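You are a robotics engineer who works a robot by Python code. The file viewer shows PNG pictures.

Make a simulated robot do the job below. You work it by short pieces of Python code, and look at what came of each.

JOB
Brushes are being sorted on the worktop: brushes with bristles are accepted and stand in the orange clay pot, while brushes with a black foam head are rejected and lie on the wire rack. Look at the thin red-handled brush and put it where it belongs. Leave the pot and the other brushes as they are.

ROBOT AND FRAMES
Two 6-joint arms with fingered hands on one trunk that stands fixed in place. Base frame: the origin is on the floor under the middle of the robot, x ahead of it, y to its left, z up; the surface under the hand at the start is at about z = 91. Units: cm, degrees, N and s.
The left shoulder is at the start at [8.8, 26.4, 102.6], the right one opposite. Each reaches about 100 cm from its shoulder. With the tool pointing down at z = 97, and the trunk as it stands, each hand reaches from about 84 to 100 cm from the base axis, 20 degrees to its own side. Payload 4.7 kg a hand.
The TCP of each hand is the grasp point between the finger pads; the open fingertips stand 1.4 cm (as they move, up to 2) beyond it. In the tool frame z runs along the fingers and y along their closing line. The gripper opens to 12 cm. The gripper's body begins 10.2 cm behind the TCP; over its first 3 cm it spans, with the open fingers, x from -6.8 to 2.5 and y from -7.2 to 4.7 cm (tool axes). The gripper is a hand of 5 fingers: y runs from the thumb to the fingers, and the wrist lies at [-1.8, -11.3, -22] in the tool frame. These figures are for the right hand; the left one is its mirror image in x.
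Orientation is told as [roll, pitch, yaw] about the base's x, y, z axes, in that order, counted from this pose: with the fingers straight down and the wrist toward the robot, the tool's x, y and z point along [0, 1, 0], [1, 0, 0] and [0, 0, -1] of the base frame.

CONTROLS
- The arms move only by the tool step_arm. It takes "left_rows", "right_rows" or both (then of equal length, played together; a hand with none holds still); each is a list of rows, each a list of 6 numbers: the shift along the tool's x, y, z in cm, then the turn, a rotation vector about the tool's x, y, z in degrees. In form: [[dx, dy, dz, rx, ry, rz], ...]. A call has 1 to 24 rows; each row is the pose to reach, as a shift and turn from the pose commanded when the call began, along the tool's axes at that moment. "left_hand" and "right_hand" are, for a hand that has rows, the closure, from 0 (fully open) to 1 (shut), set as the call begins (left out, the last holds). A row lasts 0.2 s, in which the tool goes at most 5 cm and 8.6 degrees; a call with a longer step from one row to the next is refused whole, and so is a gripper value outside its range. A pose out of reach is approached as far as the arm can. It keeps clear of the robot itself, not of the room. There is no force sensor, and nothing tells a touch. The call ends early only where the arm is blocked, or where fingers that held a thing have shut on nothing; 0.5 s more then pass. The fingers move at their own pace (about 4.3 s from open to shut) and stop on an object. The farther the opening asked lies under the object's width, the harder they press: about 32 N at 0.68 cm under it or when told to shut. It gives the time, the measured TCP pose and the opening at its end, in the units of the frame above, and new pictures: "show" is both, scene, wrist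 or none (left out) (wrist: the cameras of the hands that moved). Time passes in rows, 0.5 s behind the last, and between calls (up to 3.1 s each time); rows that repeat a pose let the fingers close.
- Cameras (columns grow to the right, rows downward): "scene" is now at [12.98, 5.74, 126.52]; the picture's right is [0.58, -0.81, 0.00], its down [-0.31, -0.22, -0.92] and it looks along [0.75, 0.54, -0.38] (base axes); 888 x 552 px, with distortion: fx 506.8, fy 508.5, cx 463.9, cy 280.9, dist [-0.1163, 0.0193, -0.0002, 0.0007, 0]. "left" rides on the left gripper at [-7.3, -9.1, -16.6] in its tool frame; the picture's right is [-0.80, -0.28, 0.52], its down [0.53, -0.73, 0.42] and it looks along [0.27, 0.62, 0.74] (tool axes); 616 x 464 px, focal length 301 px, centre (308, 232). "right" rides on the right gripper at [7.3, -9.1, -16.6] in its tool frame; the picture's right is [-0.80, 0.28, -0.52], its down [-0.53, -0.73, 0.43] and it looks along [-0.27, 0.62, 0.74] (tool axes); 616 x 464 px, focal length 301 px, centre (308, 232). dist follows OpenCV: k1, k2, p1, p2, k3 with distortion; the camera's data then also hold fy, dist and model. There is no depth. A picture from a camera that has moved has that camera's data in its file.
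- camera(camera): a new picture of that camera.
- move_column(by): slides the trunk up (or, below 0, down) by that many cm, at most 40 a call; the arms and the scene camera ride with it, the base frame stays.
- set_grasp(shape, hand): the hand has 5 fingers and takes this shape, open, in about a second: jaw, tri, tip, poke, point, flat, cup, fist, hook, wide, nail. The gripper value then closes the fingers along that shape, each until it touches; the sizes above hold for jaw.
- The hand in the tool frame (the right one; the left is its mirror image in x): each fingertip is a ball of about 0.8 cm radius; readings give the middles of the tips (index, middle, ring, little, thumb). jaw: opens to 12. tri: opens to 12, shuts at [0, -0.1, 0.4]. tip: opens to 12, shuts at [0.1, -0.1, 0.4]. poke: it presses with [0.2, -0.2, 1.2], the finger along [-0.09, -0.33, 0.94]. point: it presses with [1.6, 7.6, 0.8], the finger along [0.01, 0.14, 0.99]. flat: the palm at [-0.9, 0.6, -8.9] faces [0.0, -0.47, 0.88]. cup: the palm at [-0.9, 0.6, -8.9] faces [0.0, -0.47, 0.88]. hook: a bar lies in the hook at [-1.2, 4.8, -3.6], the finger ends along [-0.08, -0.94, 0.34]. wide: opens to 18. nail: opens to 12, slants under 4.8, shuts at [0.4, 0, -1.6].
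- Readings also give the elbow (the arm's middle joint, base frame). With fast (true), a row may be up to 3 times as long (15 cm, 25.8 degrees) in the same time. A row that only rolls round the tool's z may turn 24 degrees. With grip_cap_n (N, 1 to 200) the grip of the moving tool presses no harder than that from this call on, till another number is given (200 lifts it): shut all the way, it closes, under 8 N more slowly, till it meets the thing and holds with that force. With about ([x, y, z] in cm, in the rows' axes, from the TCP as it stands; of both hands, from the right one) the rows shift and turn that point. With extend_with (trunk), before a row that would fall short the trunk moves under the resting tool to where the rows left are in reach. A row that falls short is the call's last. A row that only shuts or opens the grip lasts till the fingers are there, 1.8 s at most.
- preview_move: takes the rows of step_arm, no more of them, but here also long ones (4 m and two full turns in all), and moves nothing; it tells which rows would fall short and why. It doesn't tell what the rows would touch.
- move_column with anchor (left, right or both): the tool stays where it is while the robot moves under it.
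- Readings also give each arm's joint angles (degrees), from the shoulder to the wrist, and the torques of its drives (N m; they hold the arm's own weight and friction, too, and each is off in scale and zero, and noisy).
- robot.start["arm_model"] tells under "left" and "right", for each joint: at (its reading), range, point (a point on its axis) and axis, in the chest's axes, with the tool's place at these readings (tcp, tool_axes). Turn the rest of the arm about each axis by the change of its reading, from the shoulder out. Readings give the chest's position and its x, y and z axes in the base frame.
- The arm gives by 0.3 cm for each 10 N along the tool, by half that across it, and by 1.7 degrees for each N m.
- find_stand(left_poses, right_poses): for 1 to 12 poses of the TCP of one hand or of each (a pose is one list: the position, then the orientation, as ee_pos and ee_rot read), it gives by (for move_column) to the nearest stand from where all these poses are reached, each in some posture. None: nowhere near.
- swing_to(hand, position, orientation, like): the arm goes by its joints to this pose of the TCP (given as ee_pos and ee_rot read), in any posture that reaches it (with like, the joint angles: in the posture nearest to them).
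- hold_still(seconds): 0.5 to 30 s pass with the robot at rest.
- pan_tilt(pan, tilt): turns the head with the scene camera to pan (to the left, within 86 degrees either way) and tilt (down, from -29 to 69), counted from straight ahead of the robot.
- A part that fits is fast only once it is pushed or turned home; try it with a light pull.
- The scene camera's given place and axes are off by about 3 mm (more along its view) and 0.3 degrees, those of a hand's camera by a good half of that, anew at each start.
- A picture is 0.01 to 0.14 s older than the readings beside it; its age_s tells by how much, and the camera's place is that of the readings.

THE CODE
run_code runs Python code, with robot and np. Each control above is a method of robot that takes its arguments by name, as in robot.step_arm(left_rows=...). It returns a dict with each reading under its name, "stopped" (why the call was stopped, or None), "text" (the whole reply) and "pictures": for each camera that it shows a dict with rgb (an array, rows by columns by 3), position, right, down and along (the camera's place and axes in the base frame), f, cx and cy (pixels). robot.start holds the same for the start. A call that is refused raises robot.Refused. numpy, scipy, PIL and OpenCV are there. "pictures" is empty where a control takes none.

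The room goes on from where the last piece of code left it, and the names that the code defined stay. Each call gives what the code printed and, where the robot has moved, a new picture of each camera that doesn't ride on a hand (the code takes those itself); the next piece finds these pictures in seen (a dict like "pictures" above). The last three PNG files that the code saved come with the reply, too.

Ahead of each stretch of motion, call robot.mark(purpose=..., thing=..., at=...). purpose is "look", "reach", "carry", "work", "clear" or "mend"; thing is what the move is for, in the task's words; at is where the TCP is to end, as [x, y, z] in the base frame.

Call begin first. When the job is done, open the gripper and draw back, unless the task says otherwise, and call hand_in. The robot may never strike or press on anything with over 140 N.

Request:
begin()

```text
The code runs in /workdir/runs/start0.
clock: 0.0
left_ee_pos: [39.26, 52.37, 120.77]
left_ee_rot: [-0.1, 0.0, 0.0]
left_gripper_width: 11.95
left_shape: jaw
left_fingertips: [[-0.71, 6.83, 0.39], [1.37, 6.8, 0.44], [3.34, 6.91, 0.02], [5.05, 6.66, -2.23], [0.06, -6.86, 0.32]]
left_joint angles: [54.8, 110.9, 0.0, 103.7, 110.9, -101.4, 27.7]
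left_joint torques: [6.42, 13.68, -0.43, -4.18, -0.6, 1.39, 0.07]
left_elbow: [8.47, 65.75, 119.38]
right_ee_pos: [70.84, 2.03, 130.6]
right_ee_rot: [0.0, 0.1, 0.0]
right_gripper_width: 11.96
right_shape: jaw
right_fingertips: [[0.76, 6.78, 0.36], [-1.33, 6.81, 0.53], [-3.29, 6.96, 0.05], [-5.12, 6.71, -2.18], [0.03, -6.9, 0.24]]
right_joint angles: [121.9, 8.8, 0.0, 34.0, 13.9, -114.8, 25.1]
right_joint torques: [24.42, 14.52, 1.16, 3.65, -0.55, 1.47, 0.11]
right_elbow: [42.94, -12.45, 126.97]
trunk travel left (down, up): [-49.4, 44.6]
chest position: [0.33, 0.2, 101.7]
chest axes: [[1.0, 0.0, -0.0035], [0.0, 1.0, -0.0026], [0.0035, 0.0026, 1.0]]
head pan, tilt: [35.6, 22.2]
at 0 s; pictures: scene
```

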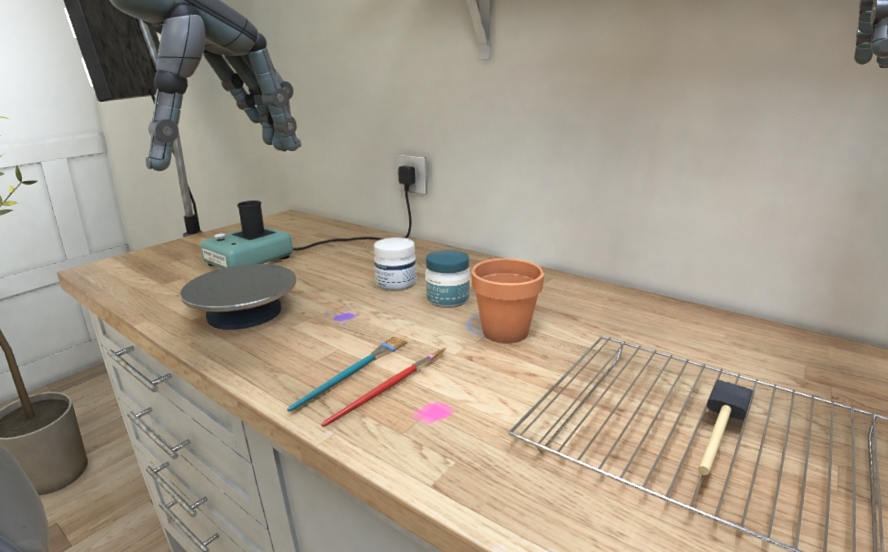

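```python
from PIL import Image
import json
print({k:(v if k not in('pictures','text') else None) for k,v in robot.start.items()})
p=robot.start['pictures']['scene']
print({k:v for k,v in p.items() if k!='rgb'})
im=Image.fromarray(p['rgb']); im.save('s0.png')
im.crop((270,230,570,450)).resize((1500,1100),Image.LANCZOS).save('c0.png')
l=robot.camera(camera='left'); r=robot.camera(camera='right')
Image.fromarray(l['pictures']['left']['rgb']).save('l0.png')
Image.fromarray(r['pictures']['right']['rgb']).save('r0.png')
print(l['text'])
```

```text
{'stopped': None, 'text': None, 'clock': 0.0, 'left_ee_pos': [39.26, 52.37, 120.77], 'left_ee_rot': [-0.1, 0.0, 0.0], 'left_gripper_width': 11.95, 'left_shape': 'jaw', 'left_fingertips': [[-0.71, 6.83, 0.39], [1.37, 6.8, 0.44], [3.34, 6.91, 0.02], [5.05, 6.66, -2.23], [0.06, -6.86, 0.32]], 'left_joint angles': [54.8, 110.9, 0.0, 103.7, 110.9, -101.4, 27.7], 'left_joint torques': [6.42, 13.68, -0.43, -4.18, -0.6, 1.39, 0.07], 'left_elbow': [8.47, 65.75, 119.38], 'right_ee_pos': [70.84, 2.03, 130.6], 'right_ee_rot': [0.0, 0.1, 0.0], 'right_gripper_width': 11.96, 'right_shape': 'jaw', 'right_fingertips': [[0.76, 6.78, 0.36], [-1.33, 6.81, 0.53], [-3.29, 6.96, 0.05], [-5.12, 6.71, -2.18], [0.03, -6.9, 0.24]], 'right_joint angles': [121.9, 8.8, 0.0, 34.0, 13.9, -114.8, 25.1], 'right_joint torques': [24.42, 14.52, 1.16, 3.65, -0.55, 1.47, 0.11], 'right_elbow': [42.94, -12.45, 126.97], 'trunk travel left (down, up)': [-49.4, 44.6], 'chest position': [0.33, 0.2, 101.7], 'chest axes': [[1.0, 0.0, -0.0035], [0.0, 1.0, -0.0026], [0.0035, 0.0026, 1.0]], 'head pan, tilt': [35.6, 22.2], 'pictures': None, 'arm_model': {'left': {'at': [54.78, 110.91, 0.0, 103.65, 110.91, -101.37, 27.7], 'range': [[-66.0, 170.0], [-23.0, 147.0], [0.0, 0.0], [2.0,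 144.0], [-164.0, 164.0], [-115.0, 115.0], [-172.0, 172.0]], 'point': [[6.65, 18.86, 0.11], [8.47, 26.13, 1.03], [7.77, 38.19, 5.3], [8.01, 65.54, 17.78], [14.23, 63.53, 26.53], [26.89, 53.35, 41.64], [30.22, 53.38, 37.26]], 'axis': [[0.001, -0.9546, -0.298], [0.5741, -0.2435, 0.7818], [0.0, 0.0, 0.0], [0.817, 0.2335, -0.5272], [-0.5706, 0.4588, -0.6811], [-0.3689, -0.8842, -0.2865], [-0.6068, -0.0044, 0.7949]], 'slides': [False, False, False, False, False, False, False], 'tcp': [38.37, 51.69, 19.67], 'tool_axes': [[-0.0007, 1.0, 0.005], [1.0, 0.0006, 0.0062], [0.0062, 0.005, -1.0]]}, 'right': {'at': [121.88, 8.81, 0.0, 33.97, 13.9, -114.85, 25.1], 'range': [[-66.0, 170.0], [-23.0, 147.0], [0.0, 0.0], [2.0, 144.0], [-164.0, 164.0], [-115.0, 115.0], [-172.0, 172.0]], 'point': [[6.65, -19.4, 0.01], [8.53, -25.95, 3.25], [19.27, -22.21, 9.15], [42.61, -12.66, 25.51], [49.71, -8.82, 32.87], [58.55, -0.36, 51.36], [61.88, -0.35, 46.99]], 'axis': [[-0.001, -0.9561, 0.293], [0.531, -0.2488, -0.81], [0.0, 0.0, 0.0], [0.1224, -0.9234, 0.3639], [0.3986, 0.3815, 0.834], [0.3372, -0.9067, 0.2536], [0.6065, 0.0032, -0.7951]], 'slides': [False, False, False, False, False, False, False], 'tcp': [70.02, 1.51, 29.41], 'tool_axes': [[0.0001, 1.0, 0.0041], [1.0, -0.0002, 0.0059], [0.0059, 0.0041, -1.0]]}}}
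{'position': array([ 12.98,   5.74, 126.52]), 'right': array([ 5.827e-01, -8.127e-01,  1.000e-04]), 'down': array([-0.3103, -0.2227, -0.9242]), 'along': array([ 0.7511,  0.5385, -0.382 ]), 'f': 506.8, 'cx': 463.9, 'cy': 280.9, 'fy': 508.5, 'dist': array([-0.1163,  0.0193, -0.0002,  0.0007,  0.    ]), 'model': 'radial', 'age_s': 0.021}
taken
at 0 s; pictures: c0.png, l0.png, r0.png
```

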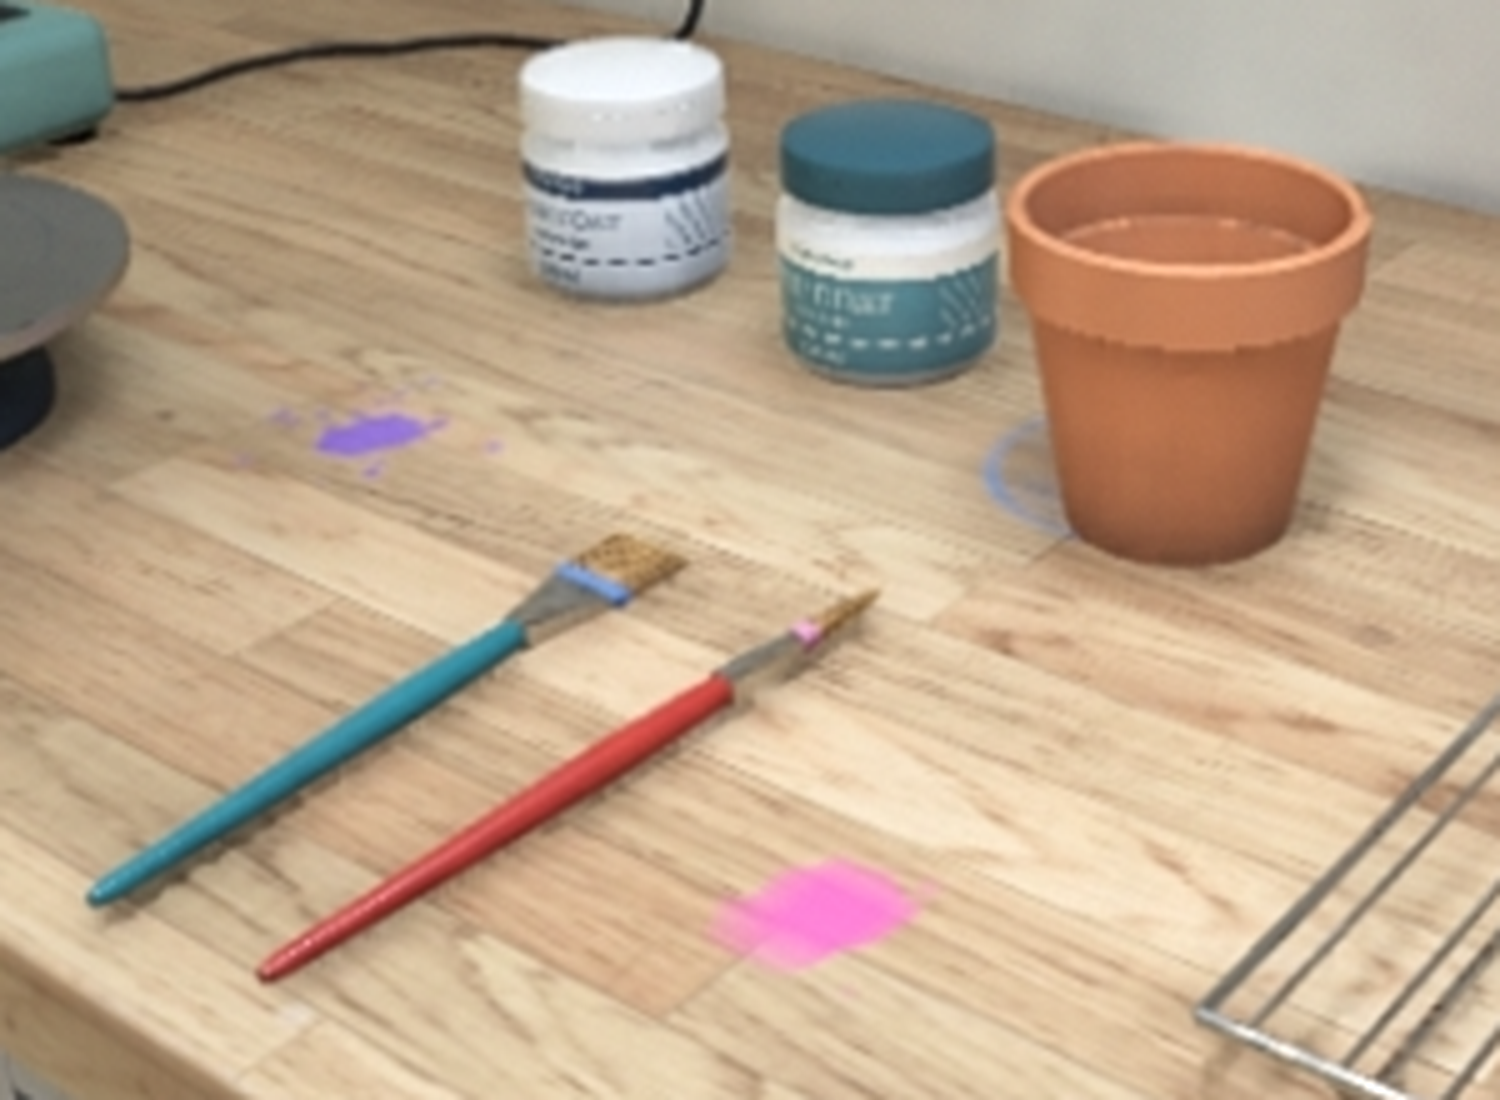

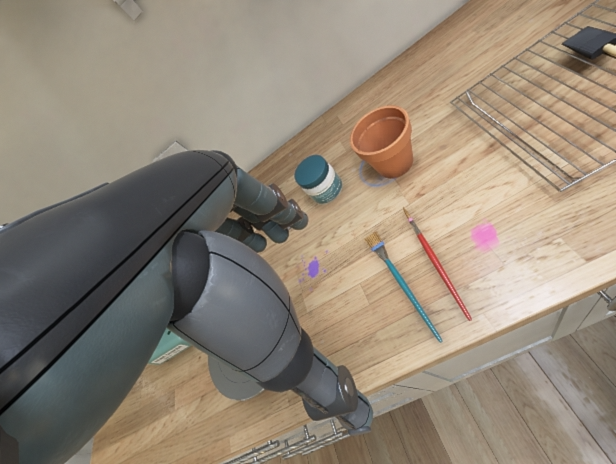

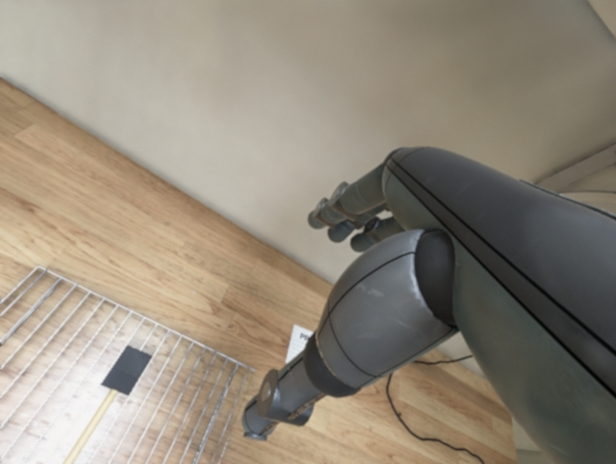

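```python
import cv2
S0=robot.start['pictures']['scene']; L0=l['pictures']['left']
print({k:v for k,v in L0.items() if k!='rgb'})
def ray(p,u,v):
    fx=p['f']; fy=p.get('fy',fx)
    K=np.array([[fx,0,p['cx']],[0,fy,p['cy']],[0,0,1.]])
    d=np.array(p.get('dist',np.zeros(5)),float)
    xy=cv2.undistortPointsIter(np.array([[[u,v]]],float),K,d,None,None,(3,100,1e-9))[0,0]
    r=np.array(p['right'])*xy[0]+np.array(p['down'])*xy[1]+np.array(p['along'])
    return np.array(p['position'],float), r/np.linalg.norm(r)
def onz(p,u,v,z):
    o,r=ray(p,u,v); return o+r*(z-o[2])/r[2]
def proj(p,X):
    X=np.atleast_2d(np.array(X,float))-np.array(p['position'])
    c=np.stack([X@np.array(p['right']),X@np.array(p['down']),X@np.array(p['along'])],1)
    fx=p['f']; fy=p.get('fy',fx)
    K=np.array([[fx,0,p['cx']],[0,fy,p['cy']],[0,0,1.]])
    d=np.array(p.get('dist',np.zeros(5)),float)
    return cv2.projectPoints(c,np.zeros(3),np.zeros(3),K,d)[0][:,0]
def tri(*obs):
    A=np.zeros((3,3));b=np.zeros(3);rs=[]
    for p,u,v in obs:
        o,r=ray(p,u,v);M=np.eye(3)-np.outer(r,r);A+=M;b+=M@o;rs.append((o,M))
    X=np.linalg.solve(A,b)
    return X,[round(float(np.linalg.norm(M@(X-o))),2) for o,M in rs]
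def crop(p,box,s,name,pts=None,grid=10):
    im=Image.fromarray(p['rgb']).crop(box).resize(((box[2]-box[0])*s,(box[3]-box[1])*s),Image.BICUBIC)
    a=np.array(im)
    for x in range((box[0]//grid+1)*grid,box[2],grid):
        X=int((x-box[0]+.5)*s); cv2.line(a,(X,0),(X,8),(0,0,255),1); cv2.putText(a,str(x),(X-12,20),0,.4,(0,0,255),1)
    for y in range((box[1]//grid+1)*grid,box[3],grid):
        Y=int((y-box[1]+.5)*s); cv2.line(a,(0,Y),(8,Y),(0,0,255),1); cv2.putText(a,str(y),(10,Y+4),0,.4,(0,0,255),1)
    if pts is not None:
        for u,v in pts: cv2.circle(a,(int((u-box[0]+.5)*s),int((v-box[1]+.5)*s)),2,(0,255,0),-1)
    Image.fromarray(a).save(name)
crop(L0,(340,95,500,345),5,'a.png')
crop(S0,(305,330,465,440),8,'b.png')
crop(S0,(460,245,560,355),9,'c.png')
```

```text
{'position': array([ 30.05,  45.1 , 137.29]), 'right': array([-0.2783, -0.8038, -0.5257]), 'down': array([-0.7334,  0.5313, -0.4242]), 'along': array([ 0.6203,  0.2675, -0.7373]), 'f': 301.1, 'cx': 308.0, 'cy': 232.0, 'age_s': 0.033}
at 0 s; pictures: a.png, b.png, c.png
```

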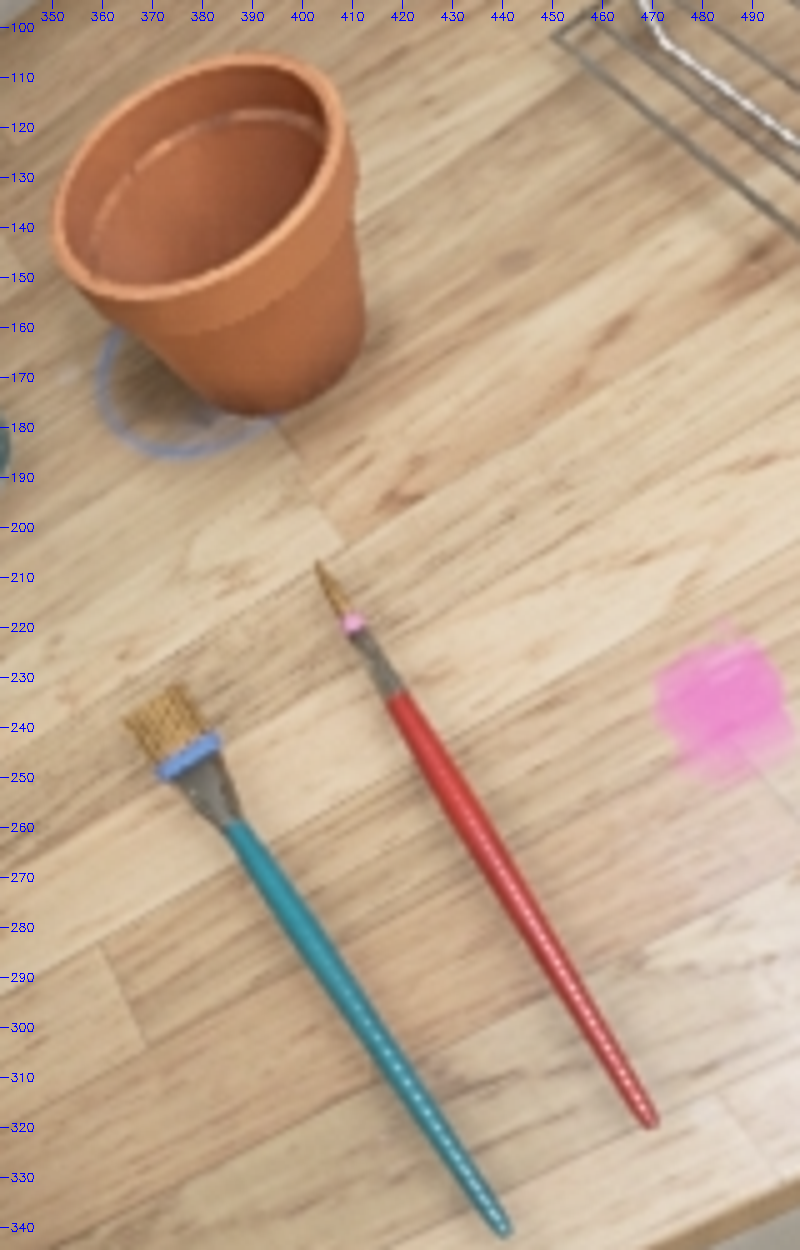

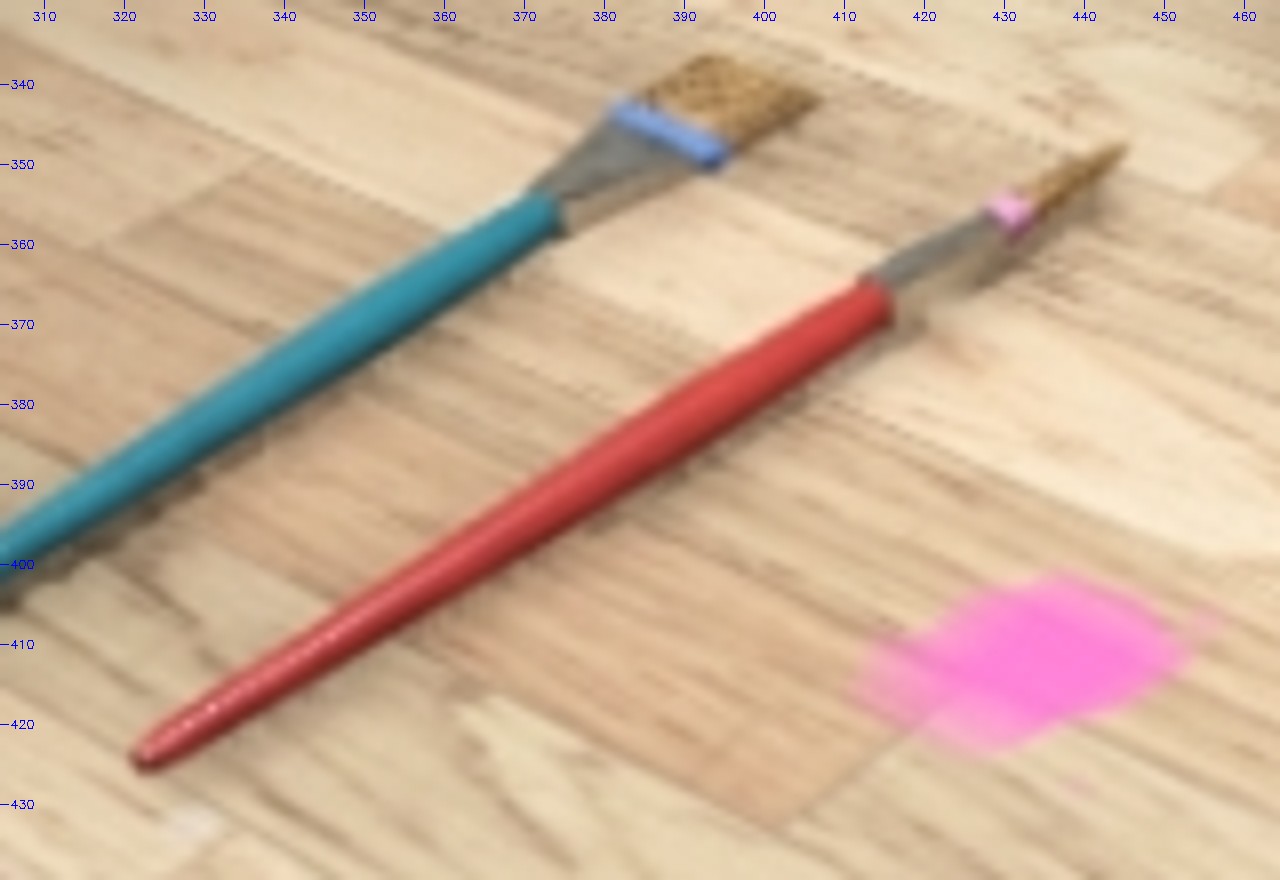

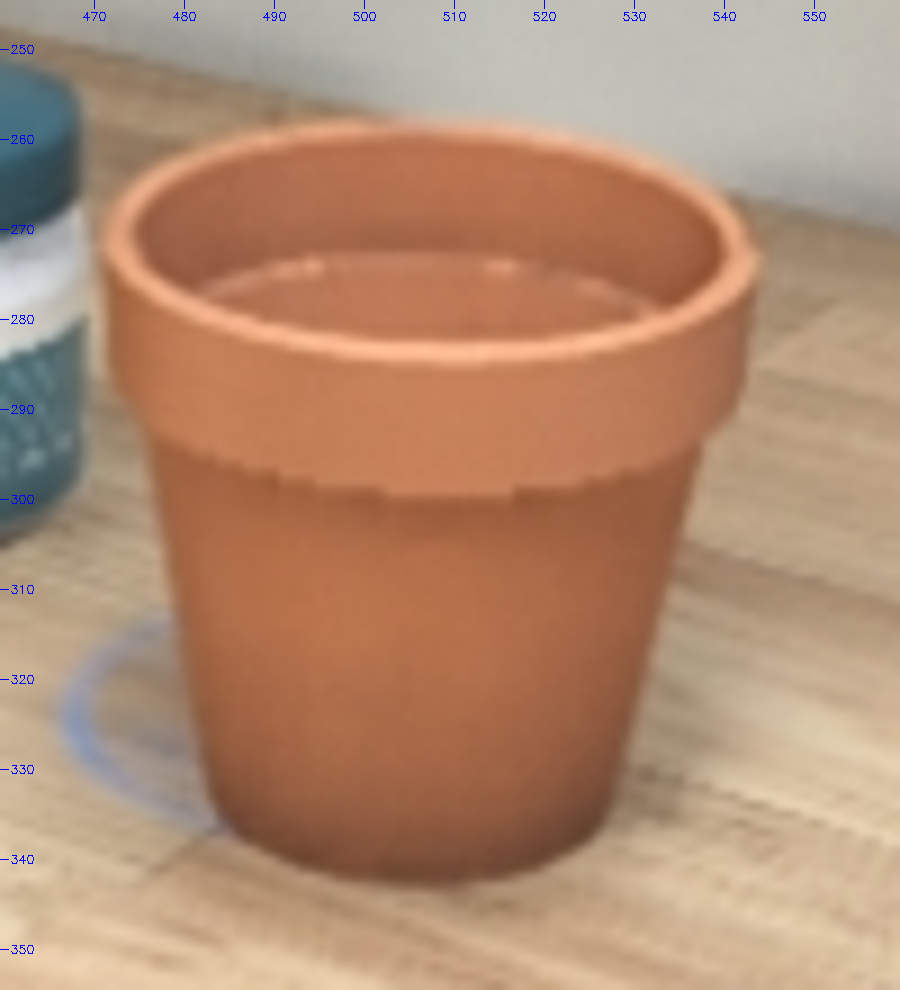

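```python
np.set_printoptions(precision=2,suppress=True)
for n,a,b in [('tip',(445.2,347.9),(403,206.8)),('pink',(430.8,356.2),(410.1,219.2)),('ferr',(414,366.5),(419,233.8)),('end',(322.3,424.3),(470,319.6)),('teal blue',(388,346.3),(377.3,245.8)),('tealferr',(372.5,355.8),(386.5,259.5)),('tealend',(288.8,409.3),(440.8,341.3)),('pinkspot',(433.5,412),(484,236))]:
    print(n,*tri((S0,*a),(L0,*b)), onz(S0,*a,91.5),onz(L0,*b,91.5))
from scipy.optimize import least_squares
rimS=[(460+x/9-.5,245+y/9-.5) for x,y in [(118,240),(150,185),(250,143),(420,125),(600,148),(700,195),(742,255),(700,305),(600,340),(450,353),(300,336),(180,300)]]
rimL=[(340+x/5-.5,95+y/5-.5) for x,y in [(60,220),(82,155),(150,90),(240,58),(305,70),(337,120),(315,195),(250,258),(150,293),(85,277)]]
def res(q):
    return [np.linalg.norm(onz(p,u,v,q[2])[:2]-q[:2])-q[3] for p,pts in((S0,rimS),(L0,rimL)) for u,v in pts]
s=least_squares(res,[70,40,101,5]); print(s.x,s.fun)
botS=[(460+x/9-.5,245+y/9-.5) for x,y in [(215,815),(300,868),(430,886),(540,868),(610,815)]]
print([onz(S0,u,v,91) for u,v in botS])
for n,a in [('tealjar',(447,300)),('whitejar',(396,283)),('rackcorner',(511,434)),('wall',(600,282)),('wall',(420,239)),('edge',(200,390)),('edge',(420,510))]: print(n,onz(S0,*a,91))
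```

```text
tip [61.45 43.54 91.19] [0.14, 0.14] [60.82 43.2  91.5 ] [61.39 43.49 91.5 ]
pink [58.51 43.74 91.2 ] [0.14, 0.14] [57.95 43.41 91.5 ] [58.47 43.69 91.5 ]
ferr [55.25 43.9  91.18] [0.15, 0.15] [54.68 43.55 91.5 ] [55.23 43.84 91.5 ]
end [40.44 44.71 90.75] [0.08, 0.08] [39.79 43.91 91.5 ] [40.35 44.68 91.5 ]
teal blue [57.61 50.82 90.76] [0.14, 0.14] [56.51 49.88 91.5 ] [57.31 50.67 91.5 ]
tealferr [54.32 50.58 90.89] [0.16, 0.16] [53.41 49.8  91.5 ] [54.16 50.44 91.5 ]
tealend [39.5  49.47 91.18] [0.05, 0.05] [39.21 49.08 91.5 ] [39.48 49.42 91.5 ]
pinkspot [49.93 36.44 90.44] [0.1, 0.1] [48.72 35.55 91.5 ] [49.58 36.59 91.5 ]
[ 71.77  40.02 100.18   4.97] [ 0.2   0.06 -0.01 -0.04 -0.13 -0.32 -0.18 -0.11 -0.02  0.06  0.04  0.18
 -0.07  0.13  0.26  0.26  0.16  0.05 -0.05 -0.14 -0.19 -0.15]
[array([67.71, 41.47, 91.  ]), array([67.03, 39.4 , 91.  ]), array([67.74, 37.42, 91.  ]), array([69.24, 36.29, 91.  ]), array([71.43, 36.24, 91.  ])]
tealjar [74.35 53.24 91.  ]
whitejar [74.8  65.28 91.  ]
rackcorner [51.06 26.85 91.  ]
wall [96.98 35.16 91.  ]
wall [97.35 78.63 91.  ]
edge [35.08 61.83 91.  ]
edge [37.38 28.04 91.  ]
at 0 s; pictures: none, as the robot has not moved
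```

```python
from scipy.spatial.transform import Rotation as Rot, Slerp
R0=np.array([[0,1,0],[1,0,0],[0,0,-1.]]).T
def rpy2R(r): return Rot.from_euler('xyz',r,degrees=True).as_matrix()@R0
def R2rpy(R): return Rot.from_matrix(R@R0.T).as_euler('xyz',degrees=True)
AM=robot.start['arm_model']['left']
CH=np.array(robot.start['chest position']); CA=np.array(robot.start['chest axes']).T
def fk(q,dz=0):
    T=np.eye(4); pts=[]
    for i in range(7):
        a=np.array(AM['axis'][i]);p=np.array(AM['point'][i])
        pts.append(CA@(T[:3,:3]@p+T[:3,3])+CH+[0,0,dz])
        if np.linalg.norm(a)<.1: continue
        R=Rot.from_rotvec(a/np.linalg.norm(a)*np.radians(q[i]-AM['at'][i])).as_matrix()
        M=np.eye(4);M[:3,:3]=R;M[:3,3]=p-R@p;T=T@M
    return CA@(T[:3,:3]@AM['tcp']+T[:3,3])+CH+[0,0,dz], CA@T[:3,:3]@np.array(AM['tool_axes']).T, pts
idx=[0,1,3,4,5,6]; lo=np.array(AM['range'])[idx,0];hi=np.array(AM['range'])[idx,1]
def ik(P,R,q0,dz=0):
    def f(x):
        q=np.zeros(7);q[idx]=x;p,r,_=fk(q,dz)
        return np.r_[p-P,Rot.from_matrix(r@R.T).as_rotvec()*30]
    s=least_squares(f,np.clip(np.array(q0)[idx],lo+.01,hi-.01),bounds=(lo,hi));q=np.zeros(7);q[idx]=s.x
    return q,np.linalg.norm(s.fun)
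q0=np.array(robot.start['left_joint angles'])
def sim(way,q,dz=0,n=6):
    for (Pa,Ra),(Pb,Rb) in zip(way[:-1],way[1:]):
        sl=Slerp([0,1],Rot.from_matrix([Ra,Rb]))
        for t in np.linspace(0,1,n+1)[1:]:
            P=np.array(Pa)*(1-t)+np.array(Pb)*t;q,e=ik(P,sl(t).as_matrix(),q,dz)
            pts=fk(q,dz)[2]
            print(P.round(0),q.round(0),round(e,2),'elb',pts[3].round(0),'wr',pts[5].round(0))
        print()
    return q
Rp=rpy2R([0,0,87])
def Rplace(yaw,down):
    return Rot.from_euler('z',yaw,degrees=True).as_matrix()@Rot.from_euler('y',-(90-down),degrees=True).as_matrix()@rpy2R([0,0,90])
qq=sim([([39.26,52.37,120.77],rpy2R([0,0,0])),([53,44,98],Rp),([53,44,91],Rp)],q0)
for yaw in (0,-30,-60):
    print('yaw',yaw)
    sim([([53,44,100],Rp),([72,40,118],Rplace(yaw,20)),([74,38,105],Rplace(yaw,20))],qq,n=4)
```

```text
[ 42.  51. 117.] [  59.  101.    0.  112.   98. -111.   48.] 0.0 elb [ 15.  67. 116.] wr [ 30.  50. 139.]
[ 44.  50. 113.] [  55.   97.    0.  120.   91. -115.   65.] 1.36 elb [ 17.  67. 113.] wr [ 32.  47. 134.]
[ 46.  48. 109.] [  49.   96.    0.  125.   87. -115.   81.] 3.97 elb [ 17.  67. 112.] wr [ 33.  45. 130.]
[ 48.  47. 106.] [  43.   95.    0.  129.   83. -115.   96.] 7.23 elb [ 17.  68. 110.] wr [ 35.  45. 126.]
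[ 51.  45. 102.] [  37.   94.    0.  131.   82. -115.  110.] 10.85 elb [ 17.  68. 109.] wr [ 36.  45. 122.]
[53. 44. 98.] [  32.   91.    0.  131.   81. -115.  124.] 14.57 elb [ 17.  68. 106.] wr [ 37.  45. 119.]

[53. 44. 97.] [  31.   90.    0.  131.   80. -115.  125.] 14.44 elb [ 17.  68. 106.] wr [ 37.  45. 118.]
[53. 44. 96.] [  30.   89.    0.  131.   79. -115.  125.] 14.32 elb [ 17.  68. 105.] wr [ 38.  45. 117.]
[53. 44. 94.] [  29.   88.    0.  132.   78. -115.  125.] 14.21 elb [ 17.  68. 104.] wr [ 38.  45. 116.]
[53. 44. 93.] [  28.   87.    0.  132.   77. -115.  125.] 14.12 elb [ 18.  68. 103.] wr [ 38.  46. 115.]
[53. 44. 92.] [  27.   86.    0.  132.   75. -115.  125.] 14.04 elb [ 18.  68. 102.] wr [ 38.  46. 114.]
[53. 44. 91.] [  26.   85.    0.  132.   74. -115.  125.] 13.97 elb [ 18.  68. 101.] wr [ 38.  46. 113.]

yaw 0
[ 58.  43. 104.] [  41.   85.    0.  128.   71. -115.  125.] 13.63 elb [ 21.  67. 104.] wr [ 38.  45. 121.]
[ 62.  42. 109.] [  47.   73.    0.  125.   52. -115.  122.] 12.19 elb [ 28.  64. 100.] wr [ 41.  43. 122.]
[ 67.  41. 114.] [  56.   48.    0.  118.   10. -115.  104.] 9.17 elb [41. 52. 92.] wr [ 49.  37. 120.]
[ 72.  40. 118.] [  65.   32.    0.  114.  -17. -115.   99.] 2.1 elb [48. 41. 92.] wr [ 52.  29. 122.]

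[ 72.  40. 115.] [  62.   30.    0.  116.  -19. -115.   99.] 1.27 elb [47. 40. 89.] wr [ 52.  28. 120.]
[ 73.  39. 112.] [  59.   28.    0.  118.  -21. -115.   99.] 0.29 elb [46. 39. 87.] wr [ 52.  28. 117.]
[ 74.  38. 108.] [  55.   25.    0.  119.  -24. -113.  100.] 0.0 elb [45. 38. 84.] wr [ 52.  27. 114.]
[ 74.  38. 105.] [  52.   22.    0.  119.  -26. -109.  100.] 0.0 elb [44. 37. 81.] wr [ 53.  27. 111.]

yaw -30
[ 58.  43. 104.] [  43.   82.    0.  126.   71. -115.  120.] 11.37 elb [ 23.  67. 103.] wr [ 39.  45. 122.]
[ 62.  42. 109.] [  52.   70.    0.  121.   57. -115.  114.] 7.01 elb [ 31.  63. 100.] wr [ 43.  44. 124.]
[ 67.  41. 114.] [  60.   58.    0.  118.   40. -115.  110.] 1.44 elb [38. 57. 98.] wr [ 46.  40. 125.]
[ 72.  40. 118.] [ 58.  56.   0. 115.  35. -96. 112.] 0.0 elb [39. 56. 97.] wr [ 48.  41. 124.]

[ 72.  40. 115.] [ 54.  55.   0. 117.  32. -95. 112.] 0.0 elb [38. 56. 94.] wr [ 48.  40. 121.]
[ 73.  39. 112.] [ 51.  52.   0. 119.  29. -93. 112.] 0.0 elb [38. 56. 91.] wr [ 49.  40. 117.]
[ 74.  38. 108.] [ 47.  50.   0. 120.  26. -91. 112.] 0.0 elb [37. 55. 88.] wr [ 49.  39. 114.]
[ 74.  38. 105.] [ 44.  47.   0. 120.  22. -89. 111.] 0.0 elb [36. 54. 85.] wr [ 50.  39. 111.]

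yaw -60
[ 58.  43. 104.] [  45.   80.    0.  123.   73. -115.  114.] 9.43 elb [ 25.  66. 102.] wr [ 40.  46. 123.]
[ 62.  42. 109.] [  56.   67.    0.  115.   63. -115.  105.] 2.67 elb [ 33.  61. 100.] wr [ 45.  45. 126.]
[ 67.  41. 114.] [ 56.  68.   0. 108.  65. -94.  99.] 0.0 elb [ 33.  62. 100.] wr [ 47.  48. 127.]
[ 72.  40. 118.] [ 53.  67.   0.  99.  74. -67.  87.] 0.0 elb [32. 62. 99.] wr [ 52.  53. 124.]

[ 72.  40. 115.] [ 49.  66.   0. 101.  72. -65.  87.] 0.0 elb [32. 62. 97.] wr [ 52.  52. 121.]
[ 73.  39. 112.] [ 45.  65.   0. 102.  70. -62.  87.] 0.0 elb [31. 62. 94.] wr [ 53.  52. 117.]
[ 74.  38. 108.] [ 42.  63.   0. 103.  67. -60.  87.] 0.0 elb [31. 61. 92.] wr [ 53.  51. 114.]
[ 74.  38. 105.] [ 39.  60.   0. 104.  65. -59.  86.] 0.0 elb [31. 61. 90.] wr [ 54.  51. 111.]
at 0 s; pictures: none, as the robot has not moved
```

```python
rng=np.random.default_rng(0)
def allik(P,R,dz,n=12):
    out=[]
    for k in range(n):
        q=np.zeros(7);q[idx]=rng.uniform(lo,hi)
        if k==0:q=q0
        q,e=ik(np.array(P,float),R,q,dz)
        if e<.05 and not any(np.abs(q-o).max()<2 for o in out): out.append(q.round(0))
    return out
for yaw in (87,-93):
    for dz in (0,10,20,25,30,35,40):
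        print(yaw,dz,allik([53,44,91],rpy2R([0,0,yaw]),dz),allik([53,44,100],rpy2R([0,0,yaw]),dz))
print(robot.find_stand(left_poses=[[53,44,90,0,0,87],[53,44,100,0,0,87]])['text'])
print(robot.find_stand(left_poses=[[53,44,90,0,0,-93],[53,44,100,0,0,-93]])['text'])
print(robot.find_stand(right_poses=[[53,44,90,0,0,87],[53,44,100,0,0,87]])['text'])
print(robot.find_stand(right_poses=[[53,44,90,0,0,-93],[53,44,100,0,0,-93]])['text'])
```

```text
87 0 [] []
87 10 [] []
87 20 [] []
87 25 [] []
87 30 [] []
87 35 [] []
87 40 [array([  13.,   13.,    0.,  104.,  -26., -113.,   77.])] []
-93 0 [array([  42.,   63.,    0.,   95.,  111., -113.,  -50.])] []
-93 10 [array([  32.,   59.,    0.,   97.,  103., -108.,  -58.]), array([ 32.,  59.,   0.,  97., -77., 108., 122.])] [array([  41.,   62.,    0.,   96.,  110., -112.,  -51.]), array([ 41.,  62.,   0.,  96., -70., 112., 129.])]
-93 20 [array([  25.,   52.,    0.,   95.,   94., -106.,  -67.]), array([ 25.,  52.,   0.,  95., -86., 106., 113.])] [array([  31.,   58.,    0.,   97.,  102., -108.,  -59.]), array([ 31.,  58.,   0.,  97., -78., 108., 121.])]
-93 25 [array([  22.,   49.,    0.,   92.,   89., -104.,  -72.]), array([ 22.,  49.,   0.,  92., -91., 104., 108.])] [array([  27.,   55.,    0.,   96.,   98., -107.,  -63.]), array([ 27.,  55.,   0.,  96., -82., 107., 117.])]
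-93 30 [array([  20.,   45.,    0.,   89.,   84., -103.,  -77.]), array([ 20.,  45.,   0.,  89., -96., 103., 103.])] [array([  24.,   52.,    0.,   95.,   93., -105.,  -68.]), array([ 24.,  52.,   0.,  95., -87., 105., 112.])]
-93 35 [array([  18.,   42.,    0.,   84.,   79., -101.,  -83.]), array([  18.,   42.,    0.,   84., -101.,  101.,   97.])] [array([  22.,   48.,    0.,   92.,   88., -104.,  -73.]), array([ 22.,  48.,   0.,  92., -92., 104., 107.])]
-93 40 [array([ 18.,  38.,   0.,  79.,  75., -99., -89.]), array([  18.,   38.,    0.,   79., -105.,   99.,   91.])] [array([  20.,   44.,    0.,   88.,   83., -103.,  -78.]), array([ 20.,  44.,   0.,  88., -97., 103., 102.])]
by: None
by: 10.0
by: None
by: None
at 0 s; pictures: scene
```

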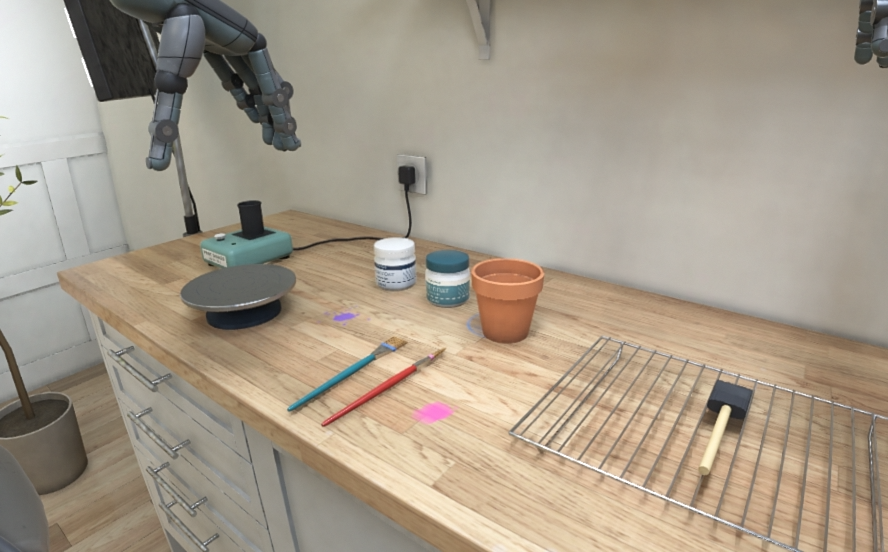

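```python
Rp=rpy2R([0,0,-93])
def Rplace(yaw,down):
    return Rot.from_euler('z',yaw,degrees=True).as_matrix()@Rot.from_euler('y',-(90-down),degrees=True).as_matrix()@rpy2R([0,0,-90])
for dz in (12,):
    qq=sim([([39.26,52.37,120.77+dz],rpy2R([0,0,0])),([53,44,98],Rp),([53,44,90],Rp)],q0,dz,n=5)
    for yaw in (-20,0,30,60):
        print('yaw',yaw)
        sim([([53,44,98],Rp),([72,40,116],Rplace(yaw,15)),([74,40,104],Rplace(yaw,22))],qq,dz,n=4)
```

```text
[ 42.  51. 126.] [ 41. 110.   0. 104. 118. -88.   9.] 2.09 elb [  9.  66. 130.] wr [ 34.  55. 149.]
[ 45.  49. 119.] [ 27. 110.   0. 106. 126. -75. -13.] 1.79 elb [ 10.  66. 130.] wr [ 39.  57. 142.]
[ 48.  47. 112.] [ 27.  97.   0. 107. 123. -79. -28.] 0.0 elb [ 14.  68. 121.] wr [ 43.  58. 134.]
[ 50.  46. 105.] [ 34.  76.   0. 103. 114. -96. -39.] 0.0 elb [ 23.  66. 109.] wr [ 49.  57. 127.]
[53. 44. 98.] [  37.   61.    0.   97.  107. -110.  -54.] 0.0 elb [ 29.  61. 101.] wr [ 55.  55. 120.]

[53. 44. 96.] [  35.   60.    0.   97.  106. -110.  -55.] 0.0 elb [ 29.  61. 100.] wr [ 55.  55. 118.]
[53. 44. 95.] [  34.   60.    0.   97.  105. -109.  -57.] 0.0 elb [28. 61. 99.] wr [ 55.  55. 117.]
[53. 44. 93.] [  32.   59.    0.   97.  103. -108.  -58.] 0.0 elb [28. 61. 98.] wr [ 55.  55. 115.]
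[53. 44. 92.] [  31.   58.    0.   97.  102. -108.  -59.] 0.0 elb [28. 61. 97.] wr [ 55.  55. 114.]
[53. 44. 90.] [  30.   57.    0.   97.  100. -107.  -60.] 0.0 elb [27. 61. 96.] wr [ 55.  55. 112.]

yaw -20
[ 58.  43. 102.] [ 38.  65.   0.  98. 108. -98. -67.] 0.0 elb [ 29.  63. 104.] wr [ 54.  56. 124.]
[ 62.  42. 107.] [ 38.  67.   0.  98. 109. -85. -81.] 0.0 elb [ 28.  63. 105.] wr [ 53.  56. 125.]
[ 67.  41. 112.] [ 39.  67.   0.  96. 112. -73. -97.] 0.0 elb [ 28.  63. 105.] wr [ 54.  57. 125.]
[ 72.  40. 116.] [  41.   63.    0.   91.  116.  -65. -117.] 0.0 elb [ 30.  62. 104.] wr [ 56.  58. 123.]

[ 72.  40. 113.] [  39.   61.    0.   90.  114.  -66. -117.] 0.0 elb [ 30.  61. 102.] wr [ 57.  58. 121.]
[ 73.  40. 110.] [  38.   59.    0.   89.  113.  -67. -118.] 0.0 elb [ 31.  61. 101.] wr [ 58.  58. 119.]
[ 74.  40. 107.] [  37.   57.    0.   88.  111.  -68. -119.] 0.0 elb [31. 60. 99.] wr [ 59.  58. 116.]
[ 74.  40. 104.] [  36.   55.    0.   87.  109.  -69. -120.] 0.0 elb [31. 59. 98.] wr [ 59.  57. 114.]

yaw 0
[ 58.  43. 102.] [ 38.  66.   0. 101. 104. -96. -62.] 0.0 elb [ 28.  63. 104.] wr [ 53.  54. 124.]
[ 62.  42. 107.] [ 37.  68.   0. 105. 100. -81. -69.] 0.0 elb [ 27.  64. 106.] wr [ 51.  53. 126.]
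[ 67.  41. 112.] [ 37.  69.   0. 107.  94. -65. -76.] 0.0 elb [ 27.  64. 105.] wr [ 50.  52. 125.]
[ 72.  40. 116.] [ 37.  65.   0. 107.  87. -51. -85.] 0.0 elb [ 28.  63. 103.] wr [ 51.  51. 123.]

[ 72.  40. 113.] [ 35.  62.   0. 107.  86. -52. -86.] 0.0 elb [ 28.  62. 101.] wr [ 52.  51. 121.]
[ 73.  40. 110.] [ 33.  60.   0. 106.  85. -53. -88.] 0.0 elb [28. 61. 99.] wr [ 53.  51. 119.]
[ 74.  40. 107.] [ 32.  58.   0. 105.  84. -54. -89.] 0.0 elb [28. 61. 98.] wr [ 53.  51. 116.]
[ 74.  40. 104.] [ 31.  55.   0. 103.  83. -55. -91.] 0.0 elb [28. 60. 96.] wr [ 54.  51. 114.]

yaw 30
[ 58.  43. 102.] [ 38.  65.   0. 105.  98. -96. -53.] 0.0 elb [ 28.  63. 104.] wr [ 52.  52. 125.]
[ 62.  42. 107.] [ 40.  66.   0. 113.  83. -85. -50.] 0.0 elb [ 29.  63. 105.] wr [ 49.  48. 127.]
[ 67.  41. 112.] [ 41.  61.   0. 120.  62. -81. -47.] 0.0 elb [ 31.  61. 103.] wr [ 47.  44. 126.]
[ 72.  40. 116.] [ 43.  50.   0. 122.  36. -78. -50.] 0.0 elb [35. 56. 98.] wr [ 48.  39. 123.]

[ 72.  40. 113.] [ 40.  48.   0. 122.  35. -76. -51.] 0.0 elb [35. 55. 96.] wr [ 49.  40. 121.]
[ 73.  40. 110.] [ 38.  46.   0. 121.  34. -75. -52.] 0.0 elb [34. 54. 94.] wr [ 50.  40. 119.]
[ 74.  40. 107.] [ 36.  44.   0. 120.  34. -73. -53.] 0.0 elb [33. 54. 92.] wr [ 50.  40. 116.]
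[ 74.  40. 104.] [ 34.  42.   0. 118.  33. -72. -54.] 0.0 elb [32. 53. 90.] wr [ 51.  40. 114.]

yaw 60
[ 58.  43. 102.] [  40.   64.    0.  108.   92. -100.  -45.] 0.0 elb [ 30.  62. 104.] wr [ 51.  50. 125.]
[ 62.  42. 107.] [  45.   58.    0.  118.   67. -102.  -36.] 0.0 elb [ 34.  59. 103.] wr [ 48.  43. 127.]
[ 67.  41. 112.] [  50.   43.    0.  124.   31. -111.  -41.] 0.0 elb [40. 51. 99.] wr [ 48.  35. 126.]
[ 72.  40. 116.] [  52.   25.    0.  120.  -10. -101.  -58.] 0.0 elb [44. 39. 94.] wr [ 52.  28. 123.]

[ 72.  40. 113.] [ 49.  24.   0. 120. -10. -99. -56.] 0.0 elb [43. 39. 92.] wr [ 52.  28. 121.]
[ 73.  40. 110.] [ 46.  23.   0. 119. -10. -97. -55.] 0.0 elb [42. 38. 90.] wr [ 53.  28. 119.]
[ 74.  40. 107.] [ 44.  22.   0. 118. -10. -94. -53.] 0.0 elb [40. 38. 88.] wr [ 54.  28. 116.]
[ 74.  40. 104.] [ 41.  21.   0. 117. -10. -92. -52.] 0.0 elb [39. 38. 86.] wr [ 54.  29. 114.]
at 0 s; pictures: none, as the robot has not moved
```

```python
R0p=r['pictures']['right']
def onx(p,u,v,x):
    o,rr=ray(p,u,v); return o+rr*(x-o[0])/rr[0]
print(onx(S0,484,58,97),onx(R0p,535,185,97), tri((S0,484,58),(L0,137,17)))
for dz in (0,4,8,12,15):
    q,e=ik(np.array([39.26,52.37,120.77]),rpy2R([0,0,0]),q0,dz); print('L',dz,q.round(0),round(e,2),fk(q,dz)[2][3])
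AM=robot.start['arm_model']['right']
for dz in (0,4,8,12,15):
    q,e=ik(np.array([70.84,2.03,130.6]),rpy2R([0,0,0]),robot.start['right_joint angles'],dz); print('R',dz,q.round(1),round(e,2),fk(q,dz)[2][3])
AM=robot.start['arm_model']['left']
sim([([39.26,52.37,120.77],rpy2R([0,0,0])),([53,44,98],Rp)],q0,12,n=6)
```

```text
[ 97.    61.41 129.5 ] [ 97.   -19.74 137.  ] (array([100.83,  63.89, 129.77]), [0.14, 0.14])
L 0 [  54.  110.    0.  103.  110. -102.   27.] 0.06 [  8.88  65.92 118.97]
L 4 [ 50. 110.   0. 106. 110. -99.  29.] 2.26 [  9.08  65.96 122.82]
L 8 [ 45. 110.   0. 110. 108. -96.  31.] 4.2 [  9.28  66.02 126.64]
L 12 [ 40. 110.   0. 114. 107. -92.  33.] 5.85 [  9.49  66.09 130.41]
L 15 [ 36. 110.   0. 117. 105. -88.  35.] 6.86 [  9.65  66.15 133.22]
R 0 [ 122.3    8.6    0.    32.1   13.8 -113.6   24.9] 0.0 [ 42.79 -12.16 127.32]
R 4 [ 117.6    7.2    0.    37.6   13.  -115.    25.7] 1.44 [ 44.71 -12.09 128.02]
R 8 [ 113.3    5.7    0.    41.4   12.  -115.    26.1] 2.97 [ 46.17 -11.93 128.86]
R 12 [ 108.2    4.1    0.    46.6   10.6 -115.    26.5] 4.24 [ 47.58 -11.89 129.05]
R 15 [ 103.8    2.8    0.    51.5    9.3 -115.    26.7] 4.97 [ 48.52 -11.93 128.7 ]
[ 42.  51. 117.] [ 30. 110.   0. 112. 112. -79.  15.] 5.68 elb [ 10.  66. 130.] wr [ 37.  53. 142.]
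[ 44.  50. 113.] [ 20. 110.   0. 111. 120. -69.  -6.] 4.23 elb [ 10.  66. 129.] wr [ 40.  55. 137.]
[ 46.  48. 109.] [ 11. 110.   0. 110. 130. -61. -29.] 1.5 elb [ 10.  67. 129.] wr [ 41.  57. 132.]
[ 48.  47. 106.] [ 24.  89.   0. 108. 118. -80. -33.] 0.0 elb [ 16.  69. 115.] wr [ 45.  58. 128.]
[ 51.  45. 102.] [ 32.  73.   0. 103. 112. -97. -42.] 0.0 elb [ 24.  66. 107.] wr [ 50.  57. 124.]
[53. 44. 98.] [  37.   61.    0.   97.  107. -110.  -54.] 0.0 elb [ 29.  61. 101.] wr [ 55.  55. 120.]
at 0 s; pictures: none, as the robot has not moved
```

```python
crop(R0p,(496,0,616,240),5,'a.png')
print(onx(R0p,590,2,100),onx(R0p,614,38,100))
def clear(q,dz):
    pts=fk(q,dz)[2]; out=[]
    for a,b in((pts[1],pts[3]),(pts[3],pts[4]),(pts[4],pts[5])):
        X=a+np.linspace(0,1,50)[:,None]*(b-a)
        d=np.hypot(np.maximum(36-X[:,0],0),np.maximum(X[:,2]-91,0)); out.append(round(d.min(),1))
    return out
for dz in (0,4,8,12):
    qg=np.array([42,63,0,95,111,-113,-50.])
    for n,P,R in [('pick',[53,44,89.5],Rp),('pre',[53,44,94],Rp),('pre',[53,44,98],Rp)]+[('pl%d,%d'%(y,d),[73,40,103],Rplace(y,d)) for y in(-40,-20,0) for d in (10,25)]:
        q,e=ik(np.array(P,float),R,qg,dz); print(dz,n,q.round(0),round(e,2),fk(q,dz)[2][3].round(0),fk(q,dz)[2][5].round(0),clear(q,dz))
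```

```text
[100.    -6.61 149.32] [100.   -10.92 149.17]
0 pick [  40.   62.    0.   96.  110. -112.  -52.] 0.0 [30. 62. 91.] [ 55.  55. 112.] [np.float64(5.6), np.float64(3.2), np.float64(6.2)]
0 pre [  46.   63.    0.   94.  112. -115.  -48.] 0.0 [32. 61. 94.] [ 55.  55. 116.] [np.float64(5.0), np.float64(4.8), np.float64(9.6)]
0 pre [  49.   65.    0.   93.  115. -115.  -46.] 0.82 [32. 62. 96.] [ 55.  55. 120.] [np.float64(6.5), np.float64(6.5), np.float64(12.5)]
0 pl-40,10 [  49.   56.    0.   68.  128.  -88. -139.] 0.0 [36. 58. 92.] [ 64.  62. 109.] [np.float64(1.0), np.float64(1.0), np.float64(5.1)]
0 pl-40,25 [  57.   55.    0.   64.  117.  -99. -127.] 0.0 [39. 56. 95.] [ 66.  61. 114.] [np.float64(4.5), np.float64(4.5), np.float64(9.1)]
0 pl-20,10 [  39.   62.    0.   90.  118.  -61. -123.] 0.0 [30. 61. 90.] [ 57.  58. 109.] [np.float64(6.1), np.float64(2.1), np.float64(4.3)]
0 pl-20,25 [  47.   60.    0.   86.  109.  -76. -108.] 0.0 [34. 60. 93.] [ 59.  57. 114.] [np.float64(2.9), np.float64(2.8), np.float64(7.9)]
0 pl0,10 [ 34.  63.   0. 107.  86. -46. -90.] 0.0 [28. 62. 89.] [ 52.  51. 109.] [np.float64(8.3), np.float64(3.0), np.float64(4.0)]
0 pl0,25 [ 43.  61.   0. 102.  87. -64. -81.] 0.0 [32. 61. 92.] [ 54.  51. 114.] [np.float64(4.4), np.float64(3.3), np.float64(7.5)]
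4 pick [  36.   61.    0.   97.  107. -110.  -55.] 0.0 [29. 61. 93.] [ 55.  55. 112.] [np.float64(7.1), np.float64(4.9), np.float64(7.2)]
4 pre [  41.   62.    0.   96.  110. -112.  -51.] 0.0 [31. 62. 96.] [ 55.  55. 116.] [np.float64(7.1), np.float64(6.8), np.float64(10.6)]
4 pre [  46.   63.    0.   94.  112. -115.  -48.] 0.0 [32. 61. 98.] [ 55.  55. 120.] [np.float64(8.0), np.float64(8.0), np.float64(13.6)]
4 pl-40,10 [  46.   55.    0.   69.  127.  -88. -142.] 0.0 [35. 58. 94.] [ 64.  62. 109.] [np.float64(2.9), np.float64(2.9), np.float64(6.2)]
4 pl-40,25 [  53.   54.    0.   66.  117.  -98. -129.] 0.0 [38. 56. 97.] [ 66.  61. 114.] [np.float64(5.9), np.float64(5.9), np.float64(10.1)]
4 pl-20,10 [  35.   60.    0.   91.  118.  -59. -127.] 0.0 [29. 61. 92.] [ 57.  58. 109.] [np.float64(7.2), np.float64(3.7), np.float64(5.4)]
4 pl-20,25 [  43.   59.    0.   87.  109.  -74. -111.] 0.0 [33. 60. 94.] [ 59.  57. 114.] [np.float64(4.9), np.float64(4.7), np.float64(8.9)]
4 pl0,10 [ 30.  60.   0. 108.  85. -44. -93.] 0.0 [26. 62. 91.] [ 52.  51. 109.] [np.float64(9.6), np.float64(4.2), np.float64(4.8)]
4 pl0,25 [ 38.  60.   0. 103.  86. -62. -83.] 0.0 [30. 61. 93.] [ 54.  51. 114.] [np.float64(6.1), np.float64(5.1), np.float64(8.4)]
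8 pick [  33.   59.    0.   97.  104. -108.  -58.] 0.0 [28. 61. 94.] [ 55.  55. 112.] [np.float64(8.6), np.float64(6.5), np.float64(8.1)]
8 pre [  37.   61.    0.   97.  107. -110.  -54.] 0.0 [29. 61. 97.] [ 55.  55. 116.] [np.float64(9.1), np.float64(8.6), np.float64(11.6)]
8 pre [  41.   62.    0.   96.  110. -112.  -51.] 0.0 [ 31.  62. 100.] [ 55.  55. 120.] [np.float64(10.1), np.float64(10.1), np.float64(14.6)]
8 pl-40,10 [  43.   53.    0.   69.  127.  -87. -146.] 0.0 [34. 57. 96.] [ 64.  62. 109.] [np.float64(4.9), np.float64(4.9), np.float64(7.4)]
8 pl-40,25 [  49.   53.    0.   67.  116.  -96. -132.] 0.0 [37. 56. 99.] [ 66.  61. 114.] [np.float64(7.5), np.float64(7.5), np.float64(11.1)]
8 pl-20,10 [  32.   58.    0.   91.  118.  -59. -131.] 0.0 [28. 61. 93.] [ 57.  58. 109.] [np.float64(8.5), np.float64(5.2), np.float64(6.4)]
8 pl-20,25 [  39.   57.    0.   88.  108.  -72. -114.] 0.0 [31. 60. 96.] [ 59.  57. 114.] [np.float64(6.8), np.float64(6.6), np.float64(9.9)]
8 pl0,10 [ 26.  58.   0. 108.  85. -42. -97.] 0.0 [25. 61. 92.] [ 52.  51. 109.] [np.float64(10.8), np.float64(5.4), np.float64(5.6)]
8 pl0,25 [ 34.  58.   0. 104.  85. -59. -86.] 0.0 [29. 61. 95.] [ 54.  51. 114.] [np.float64(7.9), np.float64(6.7), np.float64(9.2)]
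12 pick [  29.   57.    0.   97.  100. -107.  -61.] 0.0 [27. 60. 96.] [ 55.  55. 112.] [np.float64(10.3), np.float64(8.0), np.float64(9.1)]
12 pre [  33.   59.    0.   97.  104. -109.  -57.] 0.0 [28. 61. 99.] [ 55.  55. 116.] [np.float64(11.0), np.float64(10.4), np.float64(12.5)]
12 pre [  37.   61.    0.   97.  107. -110.  -54.] 0.0 [ 29.  61. 101.] [ 55.  55. 120.] [np.float64(12.1), np.float64(12.1), np.float64(15.6)]
12 pl-40,10 [  40.   51.    0.   68.  126.  -87. -150.] 0.0 [34. 57. 98.] [ 64.  62. 109.] [np.float64(7.0), np.float64(6.9), np.float64(8.7)]
12 pl-40,25 [  46.   51.    0.   67.  115.  -95. -136.] 0.0 [ 36.  56. 100.] [ 66.  61. 114.] [np.float64(9.3), np.float64(9.3), np.float64(12.3)]
12 pl-20,10 [  29.   55.    0.   90.  118.  -58. -135.] 0.0 [27. 60. 95.] [ 57.  58. 109.] [np.float64(10.0), np.float64(6.7), np.float64(7.4)]
12 pl-20,25 [  36.   56.    0.   88.  108.  -71. -117.] 0.0 [30. 59. 98.] [ 59.  57. 114.] [np.float64(8.8), np.float64(8.4), np.float64(11.0)]
12 pl0,10 [  23.   55.    0.  107.   85.  -41. -102.] 0.0 [24. 60. 93.] [ 52.  51. 109.] [np.float64(12.1), np.float64(6.5), np.float64(6.5)]
12 pl0,25 [ 30.  56.   0. 104.  83. -57. -89.] 0.0 [28. 60. 96.] [ 54.  51. 114.] [np.float64(9.7), np.float64(8.3), np.float64(10.1)]
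at 0 s; pictures: a.png
```

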